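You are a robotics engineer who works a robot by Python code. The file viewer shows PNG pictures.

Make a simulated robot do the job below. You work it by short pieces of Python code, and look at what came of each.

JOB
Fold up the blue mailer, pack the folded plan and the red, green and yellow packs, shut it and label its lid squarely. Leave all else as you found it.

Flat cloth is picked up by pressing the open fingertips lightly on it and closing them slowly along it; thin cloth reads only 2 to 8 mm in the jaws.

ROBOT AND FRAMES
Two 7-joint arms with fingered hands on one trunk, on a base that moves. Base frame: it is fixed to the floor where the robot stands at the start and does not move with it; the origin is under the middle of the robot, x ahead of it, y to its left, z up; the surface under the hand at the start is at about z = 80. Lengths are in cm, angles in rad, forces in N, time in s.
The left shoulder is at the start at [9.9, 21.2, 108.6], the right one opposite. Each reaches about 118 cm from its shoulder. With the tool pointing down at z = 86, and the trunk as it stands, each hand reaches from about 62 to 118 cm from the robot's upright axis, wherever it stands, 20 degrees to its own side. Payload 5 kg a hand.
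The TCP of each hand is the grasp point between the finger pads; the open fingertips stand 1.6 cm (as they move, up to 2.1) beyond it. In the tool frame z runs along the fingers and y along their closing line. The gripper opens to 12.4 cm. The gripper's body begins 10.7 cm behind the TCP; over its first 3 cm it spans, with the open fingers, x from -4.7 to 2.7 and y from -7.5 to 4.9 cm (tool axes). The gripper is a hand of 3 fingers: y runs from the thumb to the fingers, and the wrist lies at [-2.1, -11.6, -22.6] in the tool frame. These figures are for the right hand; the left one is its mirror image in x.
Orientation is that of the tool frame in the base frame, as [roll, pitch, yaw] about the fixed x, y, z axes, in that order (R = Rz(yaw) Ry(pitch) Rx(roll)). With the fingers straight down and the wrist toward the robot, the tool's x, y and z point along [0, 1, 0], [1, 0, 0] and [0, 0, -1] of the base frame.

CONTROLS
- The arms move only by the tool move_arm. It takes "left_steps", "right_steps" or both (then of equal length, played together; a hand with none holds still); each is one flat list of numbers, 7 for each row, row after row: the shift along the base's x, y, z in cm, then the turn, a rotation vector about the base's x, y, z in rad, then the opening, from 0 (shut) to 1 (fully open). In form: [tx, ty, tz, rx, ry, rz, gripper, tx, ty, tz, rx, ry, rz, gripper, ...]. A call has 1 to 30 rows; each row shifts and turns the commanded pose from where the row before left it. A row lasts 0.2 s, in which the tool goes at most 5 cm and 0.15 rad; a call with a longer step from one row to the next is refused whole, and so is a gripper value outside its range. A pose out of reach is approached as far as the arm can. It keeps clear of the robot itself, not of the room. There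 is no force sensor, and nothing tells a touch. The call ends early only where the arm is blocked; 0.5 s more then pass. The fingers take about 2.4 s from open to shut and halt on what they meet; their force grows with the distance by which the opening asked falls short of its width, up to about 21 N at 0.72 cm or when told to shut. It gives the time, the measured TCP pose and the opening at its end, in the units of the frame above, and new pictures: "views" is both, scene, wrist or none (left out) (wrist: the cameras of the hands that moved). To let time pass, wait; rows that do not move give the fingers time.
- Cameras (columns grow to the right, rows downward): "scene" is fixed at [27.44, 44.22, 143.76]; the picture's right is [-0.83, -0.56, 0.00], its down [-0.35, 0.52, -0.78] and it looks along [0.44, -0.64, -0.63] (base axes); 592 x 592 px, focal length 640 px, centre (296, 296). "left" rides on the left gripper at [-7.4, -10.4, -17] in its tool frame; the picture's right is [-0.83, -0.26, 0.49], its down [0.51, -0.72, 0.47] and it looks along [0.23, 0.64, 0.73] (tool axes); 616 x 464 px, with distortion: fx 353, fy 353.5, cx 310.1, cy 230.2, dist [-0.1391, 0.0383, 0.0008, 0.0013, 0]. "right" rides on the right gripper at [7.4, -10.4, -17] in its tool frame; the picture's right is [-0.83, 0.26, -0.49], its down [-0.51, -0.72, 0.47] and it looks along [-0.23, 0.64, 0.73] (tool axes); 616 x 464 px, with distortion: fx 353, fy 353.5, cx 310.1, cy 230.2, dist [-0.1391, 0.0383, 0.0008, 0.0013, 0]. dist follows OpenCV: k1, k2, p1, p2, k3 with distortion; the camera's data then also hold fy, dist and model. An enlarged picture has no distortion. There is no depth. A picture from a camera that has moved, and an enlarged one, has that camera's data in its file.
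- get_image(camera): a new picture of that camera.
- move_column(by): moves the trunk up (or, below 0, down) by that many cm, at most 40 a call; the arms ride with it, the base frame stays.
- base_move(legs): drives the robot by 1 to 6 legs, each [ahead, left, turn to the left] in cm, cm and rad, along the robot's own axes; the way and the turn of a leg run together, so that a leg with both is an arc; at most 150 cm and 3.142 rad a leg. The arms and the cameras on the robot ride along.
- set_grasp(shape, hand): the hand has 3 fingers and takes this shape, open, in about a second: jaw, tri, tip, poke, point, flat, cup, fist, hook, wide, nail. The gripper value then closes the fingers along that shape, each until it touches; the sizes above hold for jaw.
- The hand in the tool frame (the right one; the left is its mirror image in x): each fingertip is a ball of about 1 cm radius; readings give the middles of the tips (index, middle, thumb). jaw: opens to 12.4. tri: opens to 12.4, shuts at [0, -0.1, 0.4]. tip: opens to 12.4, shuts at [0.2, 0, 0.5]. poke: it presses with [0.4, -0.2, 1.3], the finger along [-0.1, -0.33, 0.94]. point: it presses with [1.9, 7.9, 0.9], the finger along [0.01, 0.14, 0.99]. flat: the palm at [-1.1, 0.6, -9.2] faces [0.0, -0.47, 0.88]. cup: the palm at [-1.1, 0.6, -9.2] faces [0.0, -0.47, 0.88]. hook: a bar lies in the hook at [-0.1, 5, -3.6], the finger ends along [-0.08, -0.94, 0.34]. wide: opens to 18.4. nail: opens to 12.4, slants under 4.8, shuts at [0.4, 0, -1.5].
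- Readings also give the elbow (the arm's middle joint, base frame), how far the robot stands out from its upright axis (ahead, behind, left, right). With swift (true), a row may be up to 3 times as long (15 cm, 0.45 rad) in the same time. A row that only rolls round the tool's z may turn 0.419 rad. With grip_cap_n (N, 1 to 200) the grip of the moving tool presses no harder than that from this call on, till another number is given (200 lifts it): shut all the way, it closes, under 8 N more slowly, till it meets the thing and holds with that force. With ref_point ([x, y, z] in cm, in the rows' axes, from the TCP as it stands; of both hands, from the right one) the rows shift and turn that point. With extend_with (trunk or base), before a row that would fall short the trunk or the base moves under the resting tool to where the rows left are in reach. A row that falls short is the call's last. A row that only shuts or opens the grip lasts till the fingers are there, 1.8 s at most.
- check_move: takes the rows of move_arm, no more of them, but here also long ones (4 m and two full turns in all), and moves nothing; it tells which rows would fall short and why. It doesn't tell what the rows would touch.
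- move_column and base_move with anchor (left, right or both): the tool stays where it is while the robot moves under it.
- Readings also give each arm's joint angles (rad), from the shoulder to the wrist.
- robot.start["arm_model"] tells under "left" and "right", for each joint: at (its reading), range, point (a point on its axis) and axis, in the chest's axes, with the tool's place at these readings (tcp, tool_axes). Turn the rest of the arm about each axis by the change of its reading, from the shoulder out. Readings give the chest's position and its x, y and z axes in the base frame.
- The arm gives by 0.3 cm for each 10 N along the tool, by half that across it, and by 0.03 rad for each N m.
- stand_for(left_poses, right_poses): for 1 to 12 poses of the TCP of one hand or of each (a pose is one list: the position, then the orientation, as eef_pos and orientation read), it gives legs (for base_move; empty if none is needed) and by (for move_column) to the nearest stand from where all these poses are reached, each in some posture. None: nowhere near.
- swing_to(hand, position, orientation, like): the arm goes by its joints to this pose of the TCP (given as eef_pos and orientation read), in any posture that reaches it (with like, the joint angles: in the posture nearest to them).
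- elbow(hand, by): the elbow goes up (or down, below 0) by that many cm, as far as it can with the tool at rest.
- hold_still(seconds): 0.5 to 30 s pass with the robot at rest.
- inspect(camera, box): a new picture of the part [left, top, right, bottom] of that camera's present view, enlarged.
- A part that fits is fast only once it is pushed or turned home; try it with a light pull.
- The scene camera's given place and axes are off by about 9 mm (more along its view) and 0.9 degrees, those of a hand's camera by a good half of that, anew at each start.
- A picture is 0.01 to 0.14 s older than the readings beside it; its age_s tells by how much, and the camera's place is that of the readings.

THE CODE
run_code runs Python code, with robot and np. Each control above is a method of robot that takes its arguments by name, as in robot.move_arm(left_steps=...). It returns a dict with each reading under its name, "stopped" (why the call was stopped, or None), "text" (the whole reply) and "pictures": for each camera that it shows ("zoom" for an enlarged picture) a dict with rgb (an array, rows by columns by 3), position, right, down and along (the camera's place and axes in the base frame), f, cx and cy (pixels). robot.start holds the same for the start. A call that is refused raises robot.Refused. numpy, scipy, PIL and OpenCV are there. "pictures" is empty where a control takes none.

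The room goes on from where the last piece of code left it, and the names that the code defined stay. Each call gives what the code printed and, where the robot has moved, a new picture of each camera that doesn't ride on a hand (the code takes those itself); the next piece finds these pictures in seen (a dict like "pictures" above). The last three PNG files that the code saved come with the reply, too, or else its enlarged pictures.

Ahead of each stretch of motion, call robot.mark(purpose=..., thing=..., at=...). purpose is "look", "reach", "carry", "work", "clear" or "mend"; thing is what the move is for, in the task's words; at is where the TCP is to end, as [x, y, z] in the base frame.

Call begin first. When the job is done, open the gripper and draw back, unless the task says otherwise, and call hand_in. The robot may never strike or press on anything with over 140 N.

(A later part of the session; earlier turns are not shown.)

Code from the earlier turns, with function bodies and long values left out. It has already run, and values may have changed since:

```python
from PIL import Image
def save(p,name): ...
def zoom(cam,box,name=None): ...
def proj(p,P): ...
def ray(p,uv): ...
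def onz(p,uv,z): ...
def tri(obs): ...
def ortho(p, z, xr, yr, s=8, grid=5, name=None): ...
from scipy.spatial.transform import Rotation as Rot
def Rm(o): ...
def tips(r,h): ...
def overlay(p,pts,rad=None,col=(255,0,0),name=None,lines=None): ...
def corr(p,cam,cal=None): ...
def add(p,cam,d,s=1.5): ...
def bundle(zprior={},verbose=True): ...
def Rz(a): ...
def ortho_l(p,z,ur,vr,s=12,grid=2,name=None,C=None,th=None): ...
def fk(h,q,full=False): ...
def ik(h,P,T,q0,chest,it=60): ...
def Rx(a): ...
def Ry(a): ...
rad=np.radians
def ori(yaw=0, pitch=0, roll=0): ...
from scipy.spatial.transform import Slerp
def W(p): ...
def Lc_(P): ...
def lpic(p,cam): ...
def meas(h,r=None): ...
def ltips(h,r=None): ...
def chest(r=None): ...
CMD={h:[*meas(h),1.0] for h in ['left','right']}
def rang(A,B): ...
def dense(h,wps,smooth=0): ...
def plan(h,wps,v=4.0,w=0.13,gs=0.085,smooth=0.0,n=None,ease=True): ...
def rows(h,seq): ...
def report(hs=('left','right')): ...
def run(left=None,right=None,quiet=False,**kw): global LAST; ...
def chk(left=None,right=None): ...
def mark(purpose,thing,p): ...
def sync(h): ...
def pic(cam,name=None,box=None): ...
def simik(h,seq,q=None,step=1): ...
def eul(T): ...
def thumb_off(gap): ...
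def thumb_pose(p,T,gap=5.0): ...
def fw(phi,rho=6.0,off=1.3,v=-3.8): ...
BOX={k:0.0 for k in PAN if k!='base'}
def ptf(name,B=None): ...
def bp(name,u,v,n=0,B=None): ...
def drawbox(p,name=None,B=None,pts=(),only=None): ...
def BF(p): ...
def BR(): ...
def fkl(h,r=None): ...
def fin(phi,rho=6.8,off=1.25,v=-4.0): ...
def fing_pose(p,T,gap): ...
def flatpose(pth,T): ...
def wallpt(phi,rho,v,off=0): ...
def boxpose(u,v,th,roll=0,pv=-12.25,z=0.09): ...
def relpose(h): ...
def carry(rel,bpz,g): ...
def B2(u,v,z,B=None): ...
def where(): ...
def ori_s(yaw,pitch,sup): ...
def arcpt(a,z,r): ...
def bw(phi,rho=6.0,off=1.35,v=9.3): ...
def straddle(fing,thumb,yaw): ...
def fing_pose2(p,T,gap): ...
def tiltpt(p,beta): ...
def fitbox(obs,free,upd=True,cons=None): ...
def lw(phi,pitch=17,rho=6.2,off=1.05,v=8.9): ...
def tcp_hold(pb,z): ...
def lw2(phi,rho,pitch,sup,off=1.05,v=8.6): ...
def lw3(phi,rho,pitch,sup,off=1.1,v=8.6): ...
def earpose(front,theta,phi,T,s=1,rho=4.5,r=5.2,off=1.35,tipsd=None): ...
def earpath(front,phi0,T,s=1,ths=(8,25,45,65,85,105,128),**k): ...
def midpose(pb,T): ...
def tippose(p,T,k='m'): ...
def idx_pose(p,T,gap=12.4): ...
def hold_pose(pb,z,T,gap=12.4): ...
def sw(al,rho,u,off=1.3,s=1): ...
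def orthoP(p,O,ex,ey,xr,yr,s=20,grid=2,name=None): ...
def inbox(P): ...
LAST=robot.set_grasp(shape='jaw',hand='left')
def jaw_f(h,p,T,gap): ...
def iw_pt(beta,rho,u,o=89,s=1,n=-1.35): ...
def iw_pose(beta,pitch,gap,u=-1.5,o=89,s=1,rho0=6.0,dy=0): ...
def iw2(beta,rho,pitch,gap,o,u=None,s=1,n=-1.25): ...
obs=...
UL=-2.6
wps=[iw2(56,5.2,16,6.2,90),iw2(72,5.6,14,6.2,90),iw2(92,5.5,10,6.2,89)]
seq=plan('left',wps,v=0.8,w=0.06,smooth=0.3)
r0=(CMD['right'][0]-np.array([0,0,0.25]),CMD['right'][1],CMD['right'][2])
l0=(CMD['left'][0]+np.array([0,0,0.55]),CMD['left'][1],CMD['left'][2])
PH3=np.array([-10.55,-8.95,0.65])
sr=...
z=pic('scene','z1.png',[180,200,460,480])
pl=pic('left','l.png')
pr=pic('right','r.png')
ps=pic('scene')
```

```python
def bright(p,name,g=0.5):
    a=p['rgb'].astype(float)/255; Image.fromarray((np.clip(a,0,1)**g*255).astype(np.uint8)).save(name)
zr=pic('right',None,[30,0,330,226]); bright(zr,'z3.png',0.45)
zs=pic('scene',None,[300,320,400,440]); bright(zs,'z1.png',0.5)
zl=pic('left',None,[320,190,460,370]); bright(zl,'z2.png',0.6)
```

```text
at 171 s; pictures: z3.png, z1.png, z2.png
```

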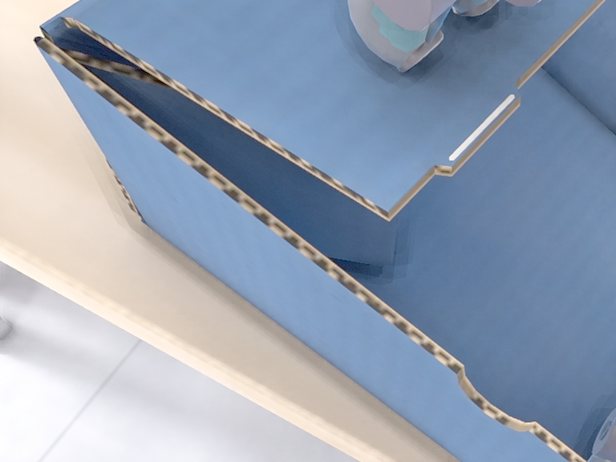

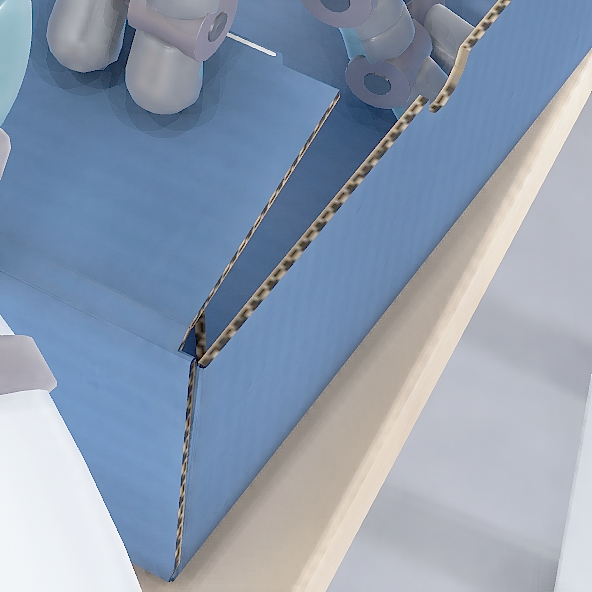

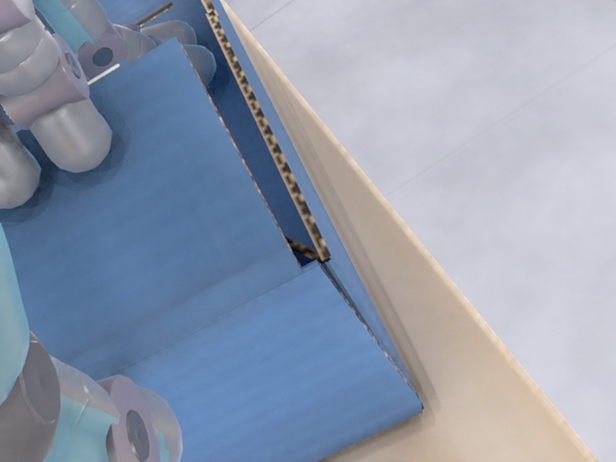

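```python
BOX.update(sL=38,iL=38,oL=92,eFL=140,B=57)
zz=pic('scene',None,[100,100,340,340])
obs=[(z,'oL',-8.08,12.25,0,(307,502)),(z,'iL',-7.35,28.52,-0.15,(379,292)),(z,'oL',-8.08,20.1,-0.15,(313,405)),
(z,'F',-15.73,12.1,-0.15,(317,408)),(z,'B',15.9,-12.1,0,(256,96)),(z,'eFR',-13.95,-19.6,0,(552,148)),(z,'iR',7.35,-28.52,0,(410,85)),
(pl,'oL',-8.08,12.25,0,(435,351)),(pl,'oL',8.08,12.25,0,(262,429)),(pl,'B',15.9,12.1,0,(169,418)),(pl,'iL',-7.35,28.52,-0.3,(339,206)),
(pr,'iL',-7.35,28.52,-0.15,(210,94)),(pr,'B',15.9,-12.1,0,(537,100)),(ps,'dR',28.2,-18.17,0,(289,157)),(ps,'lid',31.4,-11.25,0,(252,157))]
fitbox(obs,['u','v','th','F','B','oL','sL','iL','lid'],cons=lambda B:[(B['sL']-B['iL'])*0.1])
drawbox(zz,'z1.png',only=['lid','T','dR','dL','B'])
```

```text
{'u': -4.15, 'v': -3.3, 'th': -7.37, 'F': 86.75, 'B': 60.05, 'oL': 92.68, 'sL': 34.02, 'iL': 42.33, 'lid': -1.68} res [[-1, -1], [-2, 1], [0, 3], [-1, 7], [-1, -2], [-2, 0], [0, 0], [2, -1], [0, -2], [0, 1], [1, -3], [1, 0], [0, 5], [-1, -1], [0, -3]]
at 171 s; pictures: z1.png
```

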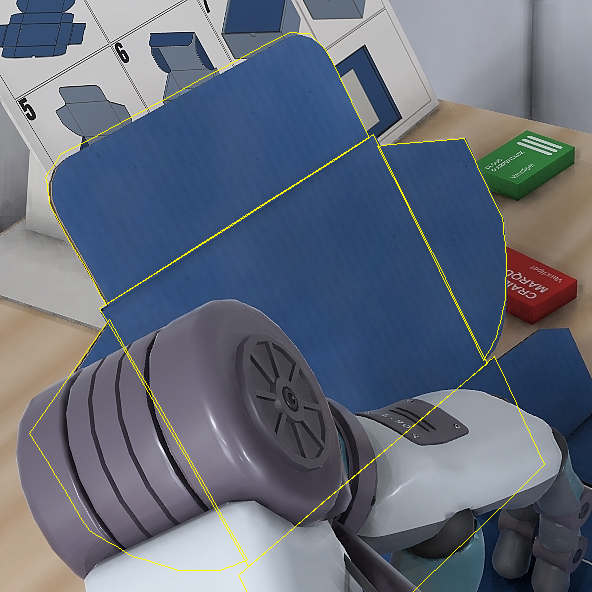

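```python
def flap_pose(B,gap,back=0,out=0,rad_=0,al=25,uu=35.3,vv=-7.3,lid=None):
    Bx=dict(BOX); Bx['B']=B
    if lid is not None: Bx['lid']=lid
    R,t=ptf('T',Bx); d=R[:,0]; v=R[:,1]; n=-R[:,2]
    zt=v*np.cos(rad(al))-d*np.sin(rad(al)); T=np.column_stack([np.cross(n,zt),n,zt])
    return (bp('T',uu+rad_,vv,-0.15,Bx)-back*zt+out*n,T,gap/12.4)
g0=flap_pose(BOX['B'],6)
Tm=Slerp([0,1],Rot.from_matrix([CMD['right'][1],g0[1]]))
wps=[(CMD['right'][0]+np.array([0.3,-0.5,4]),CMD['right'][1],0.6),(np.array([-13,-11,14.5]),Tm(0.15).as_matrix(),0.55),(np.array([2,-21,27]),Tm(0.7).as_matrix(),0.5),flap_pose(BOX['B'],6,back=8.5,out=-2),flap_pose(BOX['B'],6,back=6),g0]
seq=plan('right',wps,v=4.0,w=0.13,smooth=0.8)
print(len(seq)); q=simik('right',seq,step=2)
simik('right',[flap_pose(b,0) for b in (60,70,80,90)],q)
print(eul(g0[1])); chk(None,seq)
for s_ in seq[::2]:
    g=s_[2]*12.4; print(inbox(s_[0]+s_[1]@np.array([-1.6,g/2+0.95,0.45])).round(1), inbox(s_[0]+s_[1]@thumb_off(g)).round(1))
```

```text
16
0 [-14.8  -8.8   4.4] [ 2.09  0.79 -1.42  2.1   1.29 -1.6   1.29] 0.0 0.0 elbow [-32. -52.  25.]
2 [-13.5 -10.3  11.8] [ 2.23  0.85 -1.42  2.07  1.46 -1.55  1.28] 0.0 0.0 elbow [-34. -55.  30.]
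4 [ -9.6 -13.3  17.3] [ 2.2   0.93 -1.3   1.96  1.57 -1.49  1.25] 0.0 0.0 elbow [-37. -57.  30.]
6 [ -4.3 -16.8  21.8] [ 2.14  0.96 -1.18  1.81  1.67 -1.43  1.21] 0.0 0.0 elbow [-38. -58.  28.]
8 [  1.2 -20.2  26. ] [ 2.08  0.96 -1.06  1.64  1.74 -1.38  1.2 ] 0.0 0.0 elbow [-38. -58.  27.]
10 [  8.4 -21.   27.2] [ 2.01  0.87 -0.95  1.45  1.76 -1.32  1.21] 0.0 0.0 elbow [-35. -56.  24.]
12 [ 15.6 -20.4  26.8] [ 1.95  0.75 -0.85  1.26  1.72 -1.27  1.2 ] 0.0 0.0 elbow [-32. -52.  22.]
14 [ 17.  -14.6  23.8] [ 1.89  0.67 -0.82  1.28  1.64 -1.21  1.26] 0.0 0.0 elbow [-30. -49.  19.]
15 [ 16.9 -13.4  23.3] [ 1.88  0.66 -0.81  1.3   1.61 -1.21  1.28] 0.0 0.0 elbow [-30. -48.  19.]
0 [ 16.9 -13.4  23.3] [ 1.87  0.65 -0.8   1.29  1.61 -1.21  1.28] 0.0 0.0 elbow [-30. -48.  18.]
1 [ 12.6 -12.8  25.4] [ 1.81  0.74 -0.77  1.53  1.53 -1.1   1.32] 0.0 0.0 elbow [-33. -52.  17.]
2 [  8.1 -12.2  26.7] [ 1.74  0.83 -0.73  1.73  1.43 -0.98  1.35] 0.0 0.0 elbow [-36. -55.  16.]
3 [  3.4 -11.6  27.2] [ 1.65  0.91 -0.7   1.92  1.31 -0.86  1.39] 0.0 0.0 elbow [-40. -57.  15.]
[-2.172174024696252, -0.8814802645847157, 0.7268703584550877]
every row is in reach
right fingertips at the last pose, as now bent (base frame): [[87.2, -17.3, 101.5], [86.1, -18.2, 99.5], [78.6, -17.7, 105.8]]
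[-5.4 -7.8  2.1] [-14.5  -7.4   5.8]
[-4.4 -9.3  9.5] [-12.7  -8.6  13.2]
[ -0.5 -11.7  14.7] [ -8.3 -10.8  18.7]
[  4.9 -14.4  18.8] [ -2.4 -13.4  23.3]
[ 10.4 -16.9  22.8] [  3.6 -15.9  27.6]
[ 17.4 -16.5  23.8] [ 11.  -15.7  28.9]
[ 24.3 -14.7  23.3] [ 18.3 -14.1  28.7]
[24.9 -8.7 20.2] [18.9 -8.2 25.7]
at 171 s; pictures: scene
```

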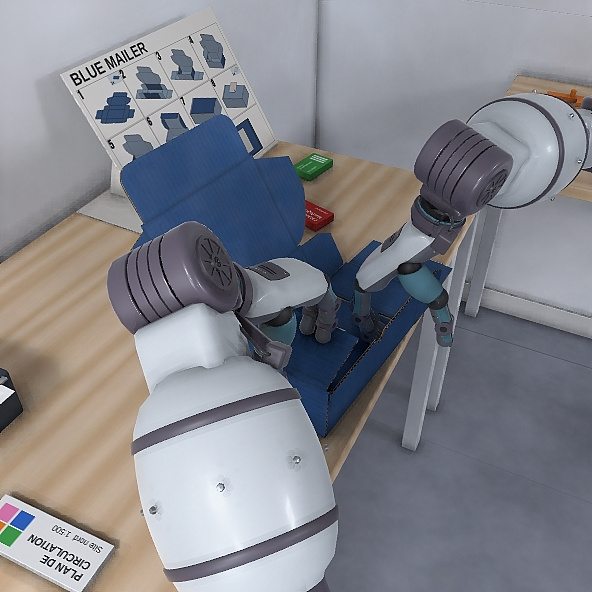

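```python
mark('reach','lid of the blue mailer',seq[-1][0])
run(None,seq)
z=pic('scene','z1.png',[140,60,420,340]); pl=pic('left','l.png'); pr=pic('right')
drawbox(pr,'r.png')
report()
```

```text
right tcp [ 16.92 -13.48  23.34] err [ 0.07 -0.1   0.03] rot [-0.001 -0.003  0.002] gap 6.08 tips [[20.66, -13.13, 21.68], [19.49, -13.97, 19.97], [13.37, -12.69, 25.22]] q [1.873, 0.649, -0.801, 1.292, 1.604, -1.215, 1.276]
left tcp [-5.94  7.17 10.35] err [-0.07 -0.31  0.81] rot [-0.021  0.002 -0.   ] gap 6.29 tips [[-7.37, 3.11, 10.69], [-4.95, 2.88, 10.61], [-5.45, 11.2, 9.06]] q [1.571, 0.545, -0.574, 1.698, 1.691, -1.623, -0.764]
right tcp [ 16.92 -13.48  23.34] err [ 0.07 -0.1   0.03] rot [-0.001 -0.003  0.002] gap 6.08 tips [[20.66, -13.13, 21.68], [19.49, -13.97, 19.97], [13.37, -12.69, 25.22]] q [1.873, 0.649, -0.801, 1.292, 1.604, -1.215, 1.276]
at 175 s; pictures: scene, z1.png, l.png, r.png
```

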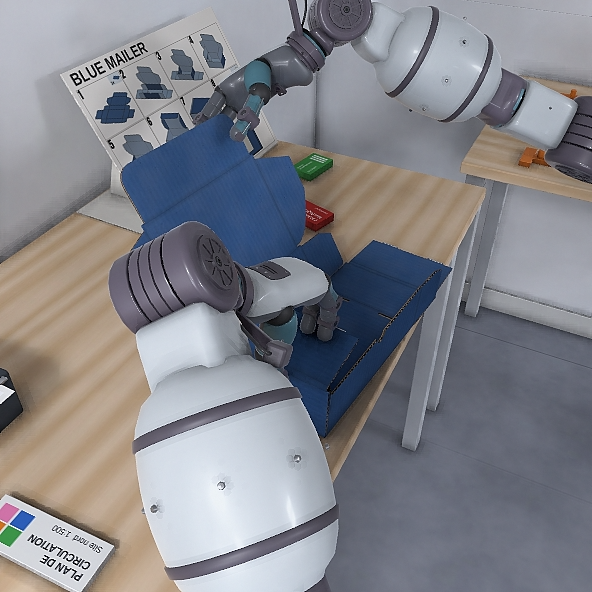

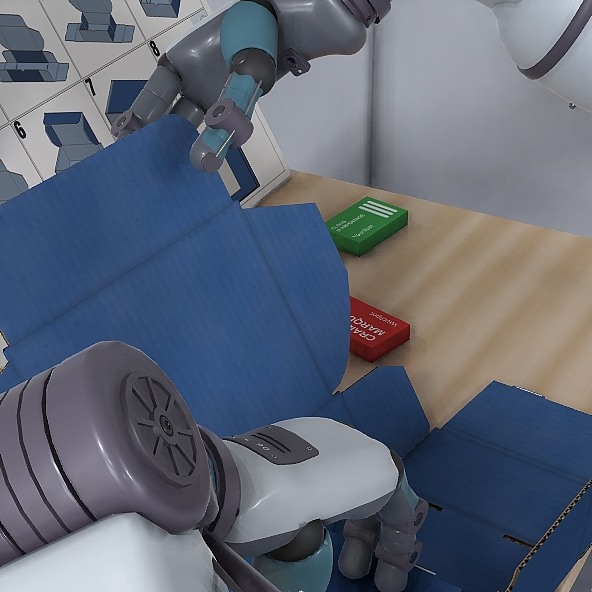

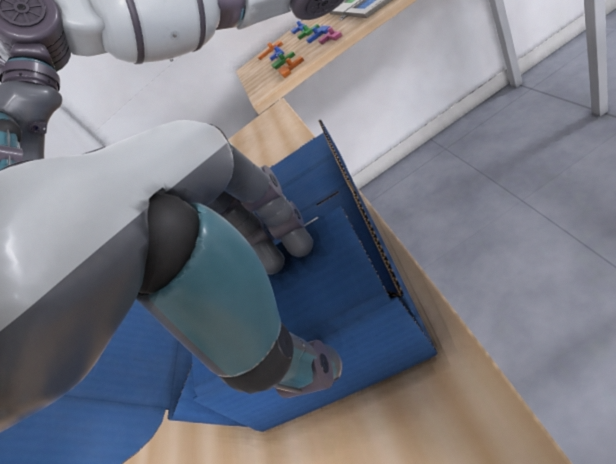

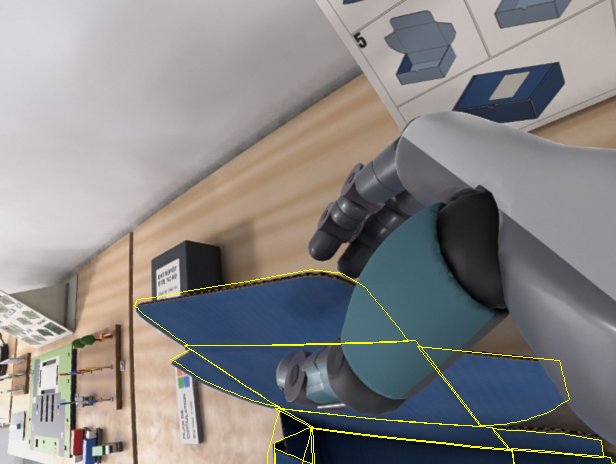

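```python
zi=pic('right','z1.png',[400,0,616,163]); zlab=pic('right','z2.png',[110,210,270,330])
KEEP={'board_r':zi,'label_r':zlab}
```

```text
at 175 s; pictures: z1.png, z2.png
```

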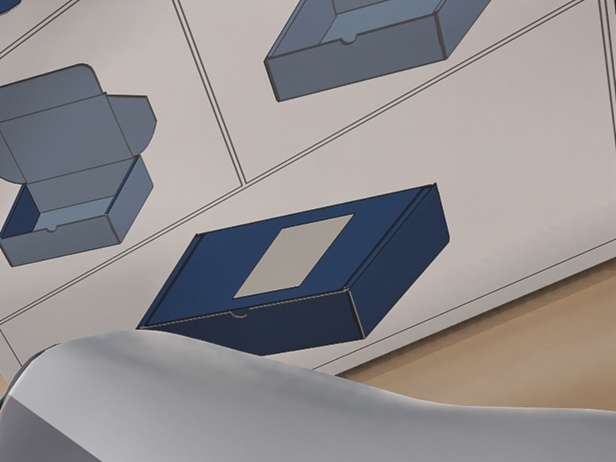

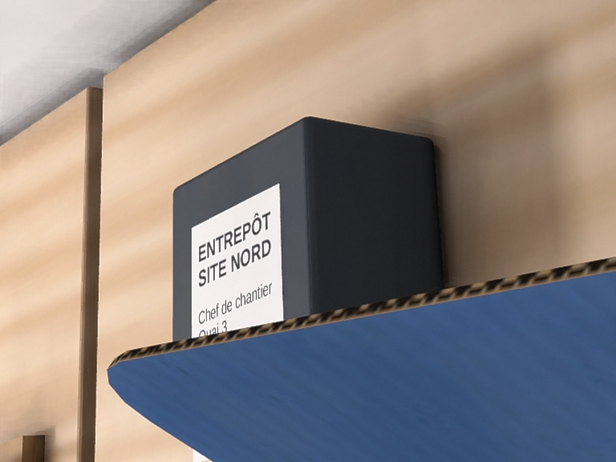

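```python
mark('work','back wall of the blue mailer',flap_pose(80,0)[0])
run(None,[(CMD['right'][0],CMD['right'][1],0.0)],grip_cap_n=5)
B0=BOX['B']
sr=plan('right',[flap_pose(b,0,rad_=-0.15) for b in (65,70,75,80)],v=1.3,w=0.06)
sr=[tuple(CMD['right'])]+sr
l1=(CMD['left'][0]+np.array([0,0.15,0.35]),CMD['left'][1],CMD['left'][2])
run([l1],sr)
z=pic('scene','z1.png',[180,120,460,400]); pl=pic('left','l.png'); pr=pic('right','r.png')
print(inbox(ltips('left')).round(1), inbox(ltips('right')).round(1))
```

```text
right tcp [ 16.89 -13.44  23.33] err [ 0.04 -0.07  0.02] rot [-0.001 -0.003  0.002] gap 0.01 tips [[17.73, -12.73, 23.5], [16.63, -13.64, 21.55], [15.59, -12.92, 23.89]] q [1.873, 0.649, -0.801, 1.293, 1.604, -1.215, 1.276]
left tcp [-5.93  7.5  10.17] err [-0.06 -0.13  0.28] rot [-0.008  0.    -0.001] gap 6.22 tips [[-7.24, 3.58, 10.39], [-4.9, 3.32, 10.37], [-5.43, 11.55, 8.94]] q [1.576, 0.546, -0.581, 1.7, 1.684, -1.63, -0.763]
right tcp [  8.04 -12.2   26.79] err [-0.04  0.05  0.22] rot [ 0.001 -0.008 -0.004] gap 0.01 tips [[8.85, -11.47, 27.27], [8.34, -12.56, 25.09], [6.72, -11.78, 26.93]] q [1.752, 0.843, -0.763, 1.738, 1.438, -0.958, 1.36]
[[-3.9  6.4 10.3]
 [-1.6  6.5 10.3]
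 [-3.2 14.6  8.8]] [[13.9 -6.4 27.2]
 [13.6 -7.6 25. ]
 [11.9 -7.  26.8]]
at 180 s; pictures: scene, z1.png, l.png, r.png
```

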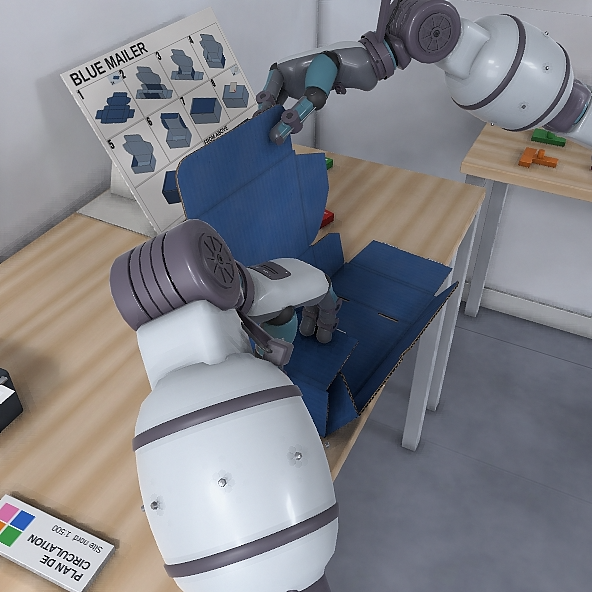

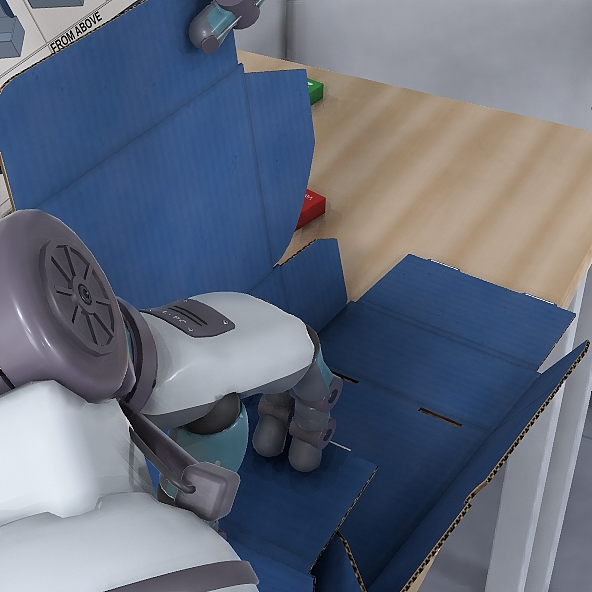

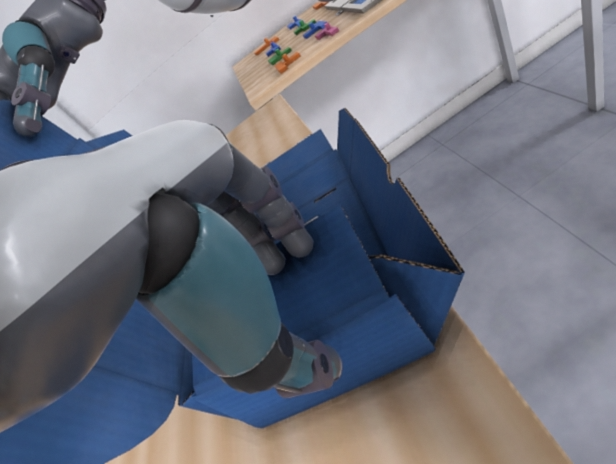

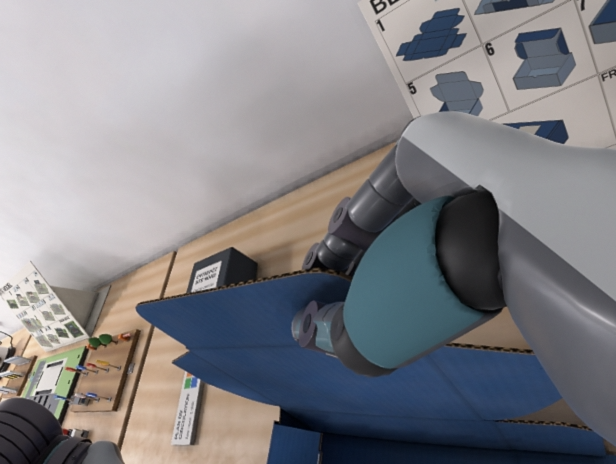

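```python
BOX.update(F=52,B=78,eFL=115)
ps=pic('scene')
zl=pic('left',None,[140,330,300,450]); bright(zl,'z2.png',0.6)
obs=[(z,'iL',-7.35,28.52,-0.15,(378,465)),(z,'B',15.9,-12.1,0,(277,265)),(z,'eFR',-13.95,-19.6,0,(588,342)),(z,'iR',7.35,-28.52,0,(410,254)),(z,'iR',-7.35,-28.52,0,(576,313)),(z,'dR',28.2,-18.17,0,(306,69)),(z,'lid',31.4,-11.25,0,(243,66)),
(pl,'oL',-8.08,12.25,0,(434,347)),(pl,'oL',8.08,12.25,0,(263,427)),(pl,'B',15.9,12.1,0,(179,404)),(pl,'iL',-7.35,28.52,-0.3,(341,205)),(pl,'oL',-8.08,20.1,-0.3,(395,294)),(pl,'F',-15.73,12.1,-0.15,(463,273)),
(pr,'lid',31.4,11.25,0,(190,349))]
fitbox(obs,['u','v','th','F','B','oL','sL','iL','lid'],cons=lambda B:[(B['sL']-B['iL'])*0.1])
drawbox(pl,'l.png');drawbox(pr,'r.png')
print(inbox(ltips('left')).round(1), inbox(ltips('right')).round(1))
```

```text
{'u': -4.1, 'v': -3.46, 'th': -7.22, 'F': 57.21, 'B': 75.68, 'oL': 93.48, 'sL': 38.24, 'iL': 41.93, 'lid': 5.23} res [[1, 1], [1, -3], [-2, -3], [0, -1], [0, 1], [0, 0], [1, -3], [1, 0], [-3, -3], [-1, 1], [0, -1], [1, 0], [3, 2], [-5, -2]]
[[-4.   6.6 10.3]
 [-1.6  6.6 10.3]
 [-3.2 14.7  8.8]] [[13.9 -6.3 27.2]
 [13.5 -7.5 25. ]
 [11.8 -6.9 26.8]]
at 180 s; pictures: z2.png, l.png, r.png
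```

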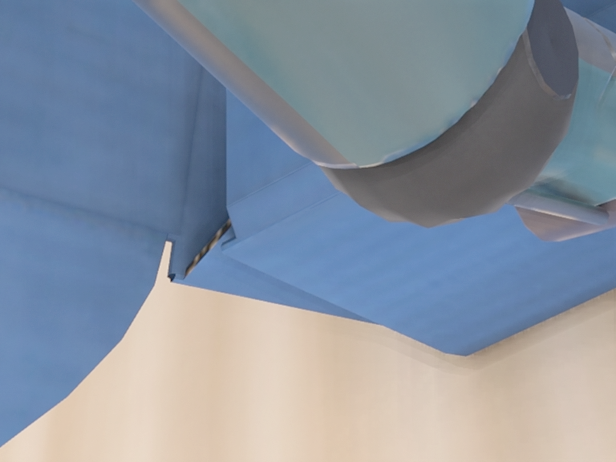

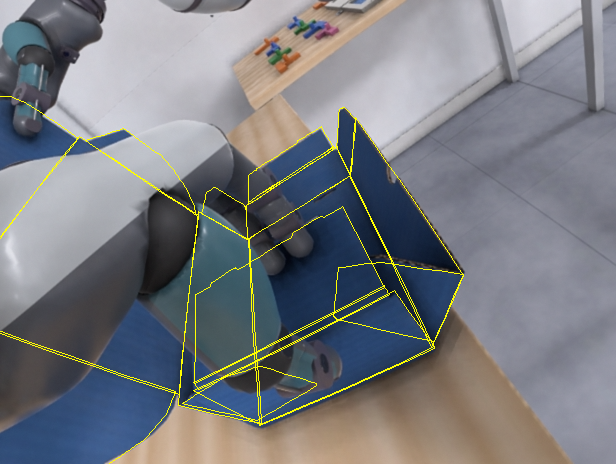

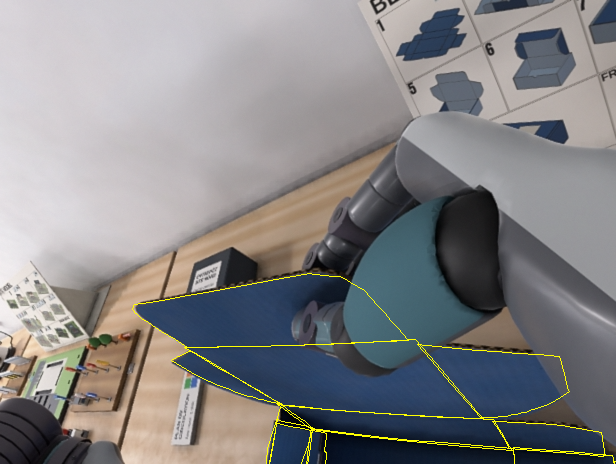

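```python
g=flap_pose(BOX['B'],0); print(g[0]-CMD['right'][0])
off=CMD['right'][0]-g[0]
wps=[flap_pose(b,0,lid=l) for b,l in ((80,6),(85,7),(89,7.5))]
wps=[(p+off*np.array([0,1,1]),T,gg) for p,T,gg in wps]
sr=plan('right',wps,v=1.3,w=0.06)
dv=BR()[:,1]
sl=plan('left',[(CMD['left'][0]+dv*1.0+np.array([0,0,0.05]),None,None)],n=4)
mark('work','back wall of the blue mailer',sr[-1][0])
run(sl,[tuple(CMD['right'])]*2+sr)
z=pic('scene','z1.png',[180,160,460,440]); pl=pic('left','l.png'); pr=pic('right','r.png')
print(inbox(ltips('left')).round(1), inbox(ltips('right')).round(1))
```

```text
[-0.17457935 -0.09145302  0.17882374]
left tcp [-5.91  8.46 10.16] err [-0.16 -0.16  0.22] rot [-0.002  0.001  0.001] gap 6.23 tips [[-7.35, 4.39, 10.45], [-4.84, 4.11, 10.37], [-5.42, 12.52, 8.95]] q [1.574, 0.559, -0.572, 1.696, 1.691, -1.639, -0.771]
right tcp [  0.92 -11.23  27.04] err [0.05 0.13 0.1 ] rot [ 0.005  0.    -0.003] gap 0.01 tips [[1.55, -10.47, 27.71], [1.65, -11.6, 25.46], [-0.32, -10.66, 26.75]] q [1.613, 0.974, -0.712, 2.021, 1.197, -0.728, 1.414]
[[-4.2  7.4 10.4]
 [-1.7  7.4 10.3]
 [-3.3 15.7  8.9]] [[ 6.5 -6.2 27.6]
 [ 6.7 -7.4 25.4]
 [ 4.7 -6.7 26.7]]
at 183 s; pictures: scene, z1.png, l.png, r.png
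```

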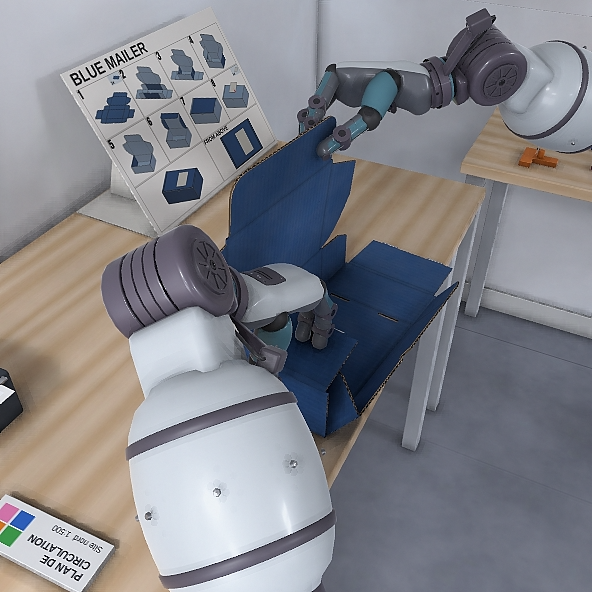

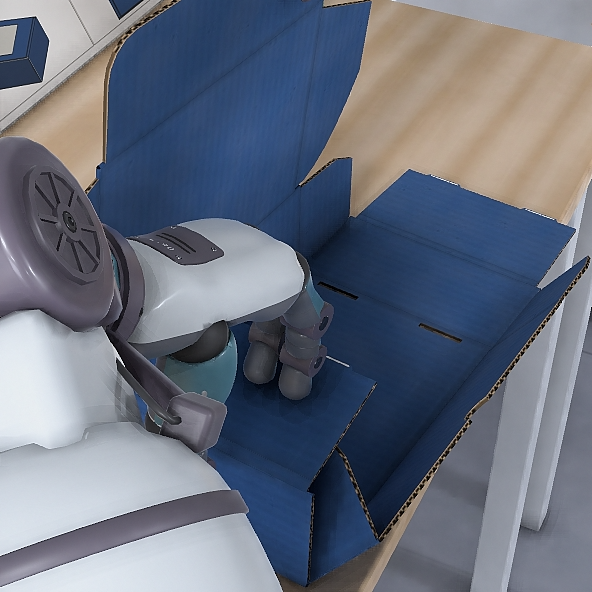

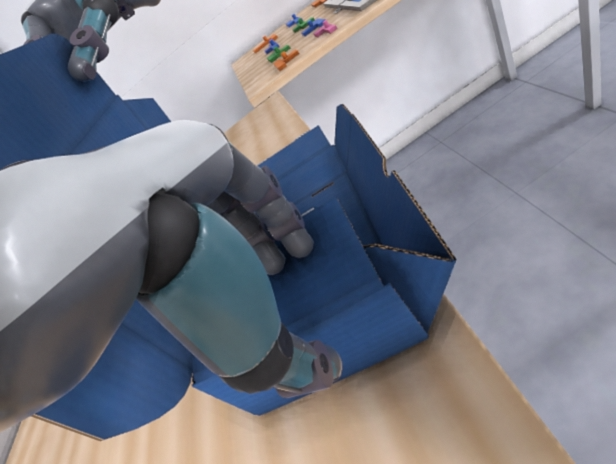

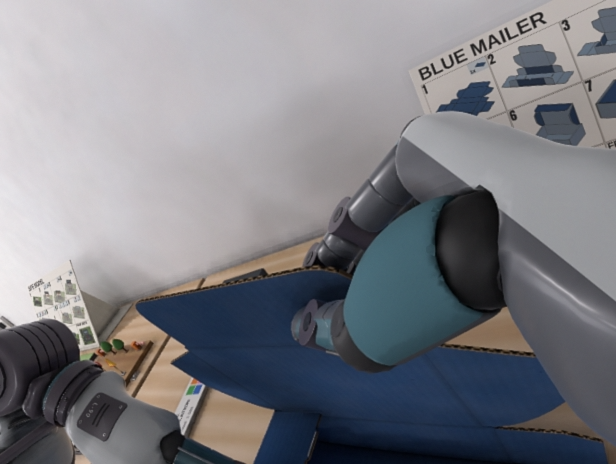

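```python
BOX.update(B=88,lid=7)
zl=pic('left',None,[140,330,300,450]); bright(zl,'z2.png',0.6)
zr=pic('right',None,[230,370,355,464]); bright(zr,'z3.png',0.45)
obs=[(z,'iL',-7.35,28.52,-0.15,(376,382)),(z,'B',15.9,-12.1,0,(299,184)),(z,'eFR',-13.95,-19.6,0,(589,258)),(z,'iR',7.35,-28.52,0,(410,169)),(z,'iR',-7.35,-28.52,0,(577,229)),(z,'oL',-8.08,12.25,0,(307,586)),(z,'oL',-8.08,20.1,-0.15,(313,494)),(z,'F',-15.73,12.1,-0.15,(381,541)),(z,'dR',28.2,-18.17,0,(371,2)),
(pl,'oL',-8.08,12.25,0,(428,338)),(pl,'oL',8.08,12.25,0,(260,415)),(pl,'B',15.9,12.1,0,(193,386)),(pl,'iL',-7.35,28.52,-0.3,(336,198)),(pl,'oL',-8.08,20.1,-0.3,(388,284)),(pl,'F',-15.73,12.1,-0.15,(455,261)),(pl,'dL',28.2,18.17,0,(35,415)),(pl,'dL',22.65,18.17,0,(103,438)),
(pr,'lid',31.4,11.25,0,(190,349))]
fitbox(obs,['u','v','th','F','B','oL','sL','iL','lid'],cons=lambda B:[(B['sL']-B['iL'])*0.1])
drawbox(pl,'l.png')
print(inbox(ltips('left')).round(1), inbox(ltips('right')).round(1))
```

```text
{'u': -4.13, 'v': -3.43, 'th': -7.16, 'F': 56.51, 'B': 88.57, 'oL': 91.22, 'sL': 39.05, 'iL': 42.36, 'lid': 9.0} res [[1, 1], [0, 0], [-2, -2], [0, -1], [-1, 0], [1, -2], [0, -1], [-3, 3], [1, 0], [0, -4], [-2, -3], [-1, -3], [0, -2], [2, 1], [3, 1], [-40, -10], [-1, 6], [-6, 2]]
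[[-4.2  7.4 10.4]
 [-1.6  7.4 10.3]
 [-3.3 15.7  8.9]] [[ 6.5 -6.3 27.6]
 [ 6.8 -7.4 25.4]
 [ 4.7 -6.7 26.7]]
at 183 s; pictures: z2.png, z3.png, l.png
```

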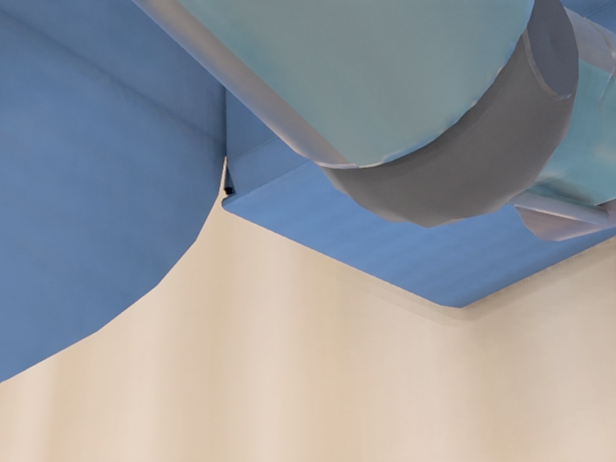

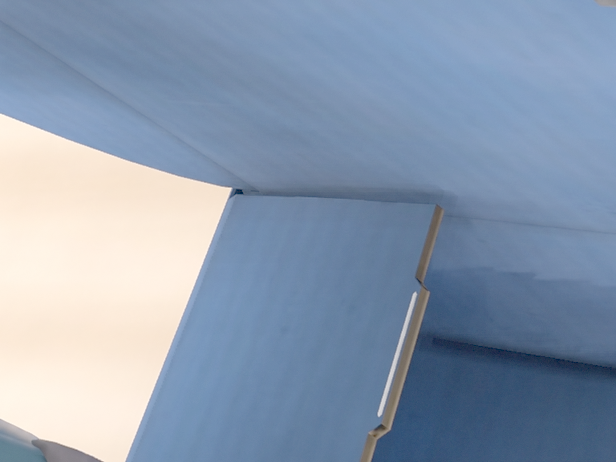

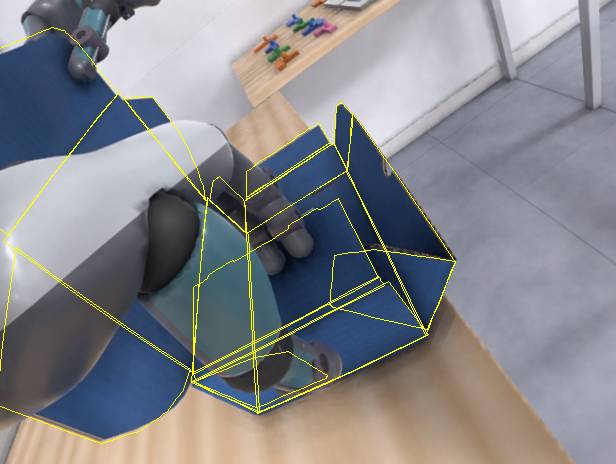

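```python
p0=inbox(CMD['left'][0]+CMD['left'][1]@np.array([0.35,6.2/2+0.95,0.45])); print(p0)
Tl=CMD['left'][1]
wps=[jaw_f('left',BF([p0[0],8.3,11.0]),Tl,6.2),jaw_f('left',BF([p0[0],9.1,11.5]),Tl,6.2),jaw_f('left',BF([p0[0],8.7,10.7]),Tl,6.2),jaw_f('left',BF([p0[0],8.4,10.0]),Tl,6.2)]
sl=[w_ for w_ in wps]
sl=[sl[0],sl[1],sl[1],sl[2],sl[3]]
mark('mend','left side wall of the blue mailer',sl[-1][0])
run(sl)
z=pic('scene','z1.png',[180,160,460,440]); pl=pic('left','l.png'); pr=pic('right')
zl=pic('left',None,[140,330,300,450]); bright(zl,'z2.png',0.6)
print(inbox(ltips('left')).round(1), inbox(ltips('right')).round(1))
```

```text
[-2.77700209  7.68155596 10.11226804]
left tcp [-5.74  9.22  9.98] err [-0.08 -0.12  0.15] rot [-0.004 -0.     0.001] gap 6.19 tips [[-7.03, 5.18, 10.19], [-4.67, 4.87, 10.2], [-5.25, 13.28, 8.76]] q [1.571, 0.565, -0.564, 1.691, 1.698, -1.644, -0.782]
[[-3.9  8.2 10.1]
 [-1.6  8.2 10.1]
 [-3.2 16.4  8.7]] [[ 6.5 -6.3 27.6]
 [ 6.7 -7.4 25.4]
 [ 4.6 -6.7 26.7]]
at 184 s; pictures: scene, z1.png, l.png, z2.png
```

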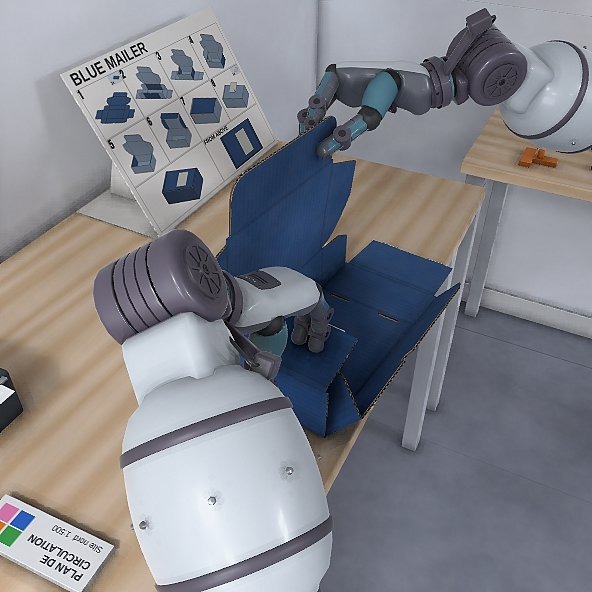

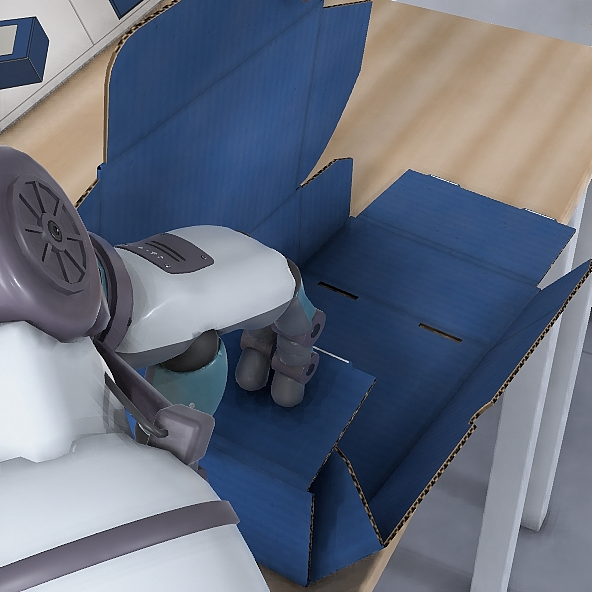

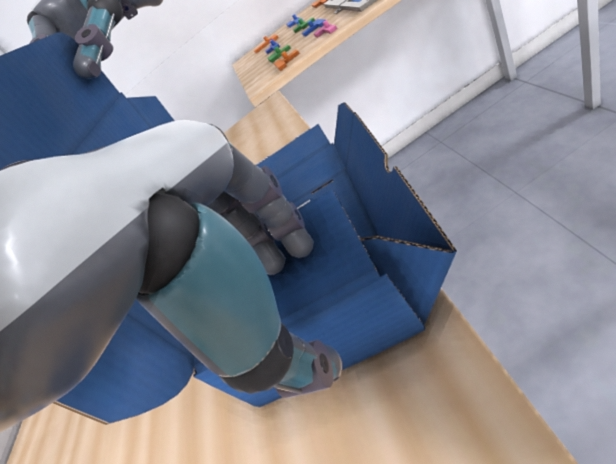

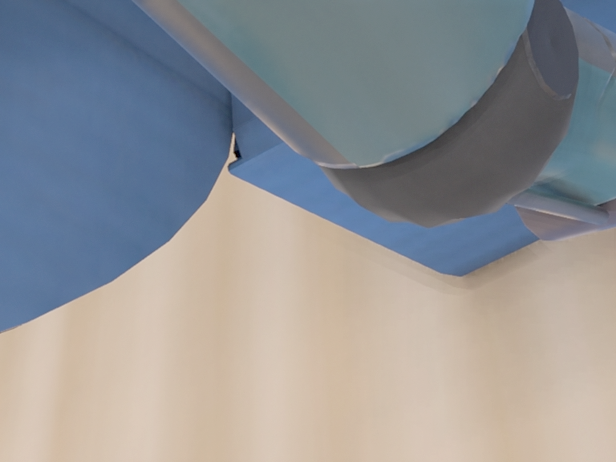

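```python
th=BOX['th']
wps=[jaw_f('left',BF([UL-0.2,7.0,10.45]),ori(-90+th,10),6.6),jaw_f('left',BF([UL-0.2,6.4,10.55]),ori(-90+th,12),7.0),jaw_f('left',BF([UL-0.2,6.55,10.5]),ori(-90+th,20),7.4),jaw_f('left',BF([UL-0.2,6.9,10.3]),ori(-90+th,28),7.8),jaw_f('left',BF([UL-0.2,7.2,10.15]),ori(-90+th,28),7.8)]
mark('work','left inner wall of the blue mailer',wps[-1][0])
run(wps)
z=pic('scene','z1.png',[180,160,460,440]); pl=pic('left','l.png'); pr=pic('right')
zl=pic('left',None,[140,330,300,450]); bright(zl,'z2.png',0.6)
print(inbox(ltips('left')).round(1), inbox(ltips('right')).round(1))
```

```text
left tcp [-5.81  8.36  8.61] err [-0.01 -0.21  0.25] rot [-0.007  0.001 -0.002] gap 7.99 tips [[-7.2, 3.95, 10.5], [-4.87, 3.33, 10.71], [-5.24, 12.57, 5.88]] q [1.41, 0.546, -0.431, 1.655, 1.857, -1.518, -0.911]
[[-4.   6.9 10.4]
 [-1.6  6.6 10.6]
 [-3.1 15.7  5.8]] [[ 6.5 -6.3 27.6]
 [ 6.7 -7.4 25.4]
 [ 4.7 -6.7 26.7]]
at 186 s; pictures: scene, z1.png, l.png, z2.png
```

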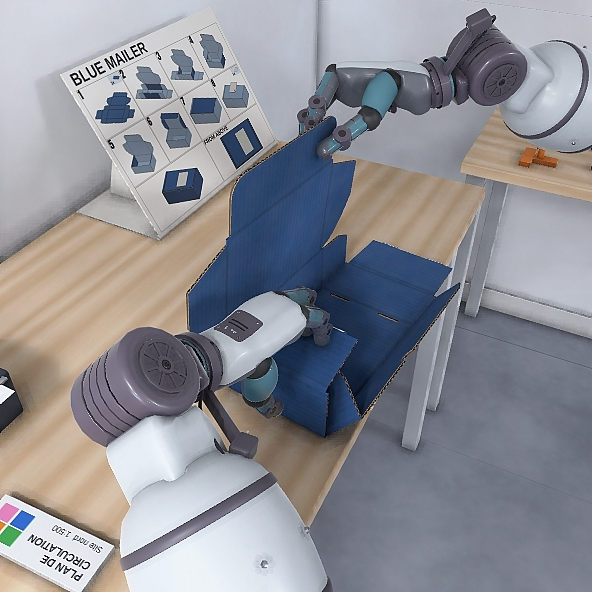

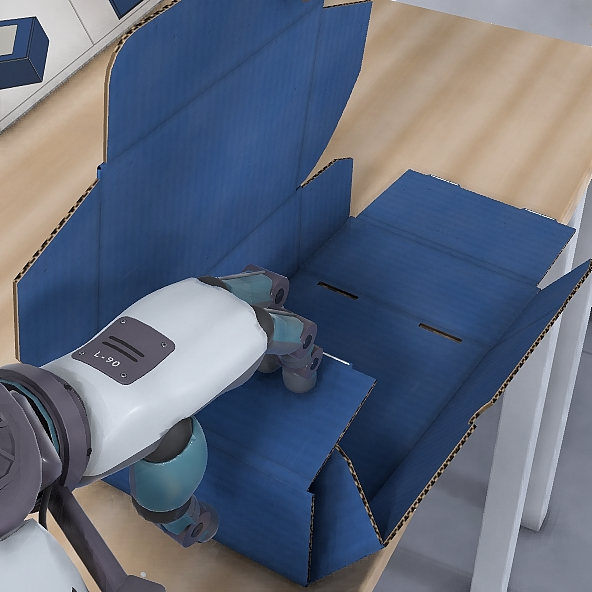

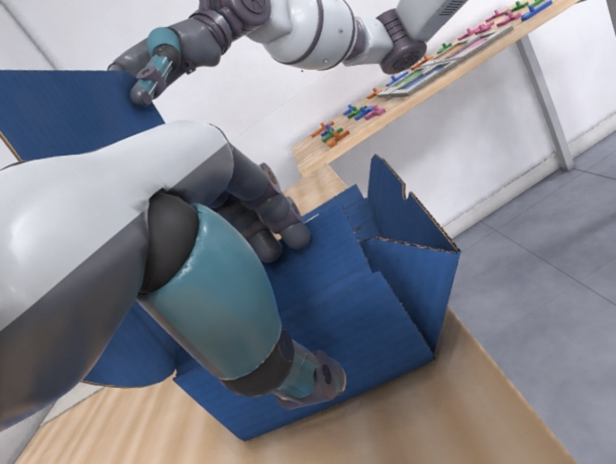

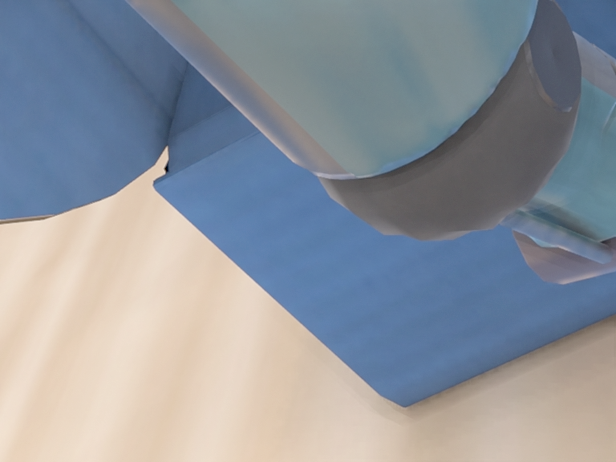

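```python
def fp2(b,l,gap):
    p,T,g=flap_pose(b,gap,out=-gap/2,lid=l); return (p+off*np.array([0,1,0.5]),T,g)
sr=[fp2(b,l,g) for b,l,g in ((88,8,1),(86,7,2.1),(84,6,3.2),(82,4.5,4.3),(80,3,5.4),(77,1.5,6.5),(74,0.5,7.6),(71,0,8.7),(69,-1,9.5))]
mark('clear','lid of the blue mailer',sr[-1][0])
run(None,sr,grip_cap_n=200)
z=pic('scene','z1.png',[180,160,460,440]); pl=pic('left','l.png'); pr=pic('right','r.png')
print(inbox(ltips('left')).round(1), inbox(ltips('right')).round(1))
```

```text
right tcp [  8.45 -12.28  27.06] err [-0.1   0.    0.06] rot [ 0.001 -0.002  0.004] gap 9.33 tips [[13.93, -12.07, 25.61], [13.02, -13.04, 23.37], [2.98, -11.39, 29.08]] q [1.805, 0.801, -0.766, 1.648, 1.538, -1.107, 1.403]
[[-4.   6.9 10.4]
 [-1.7  7.  10.4]
 [-3.1 15.7  5.8]] [[19.  -6.3 25.5]
 [18.2 -7.4 23.3]
 [ 8.1 -7.  29. ]]
at 189 s; pictures: scene, z1.png, l.png, r.png
```

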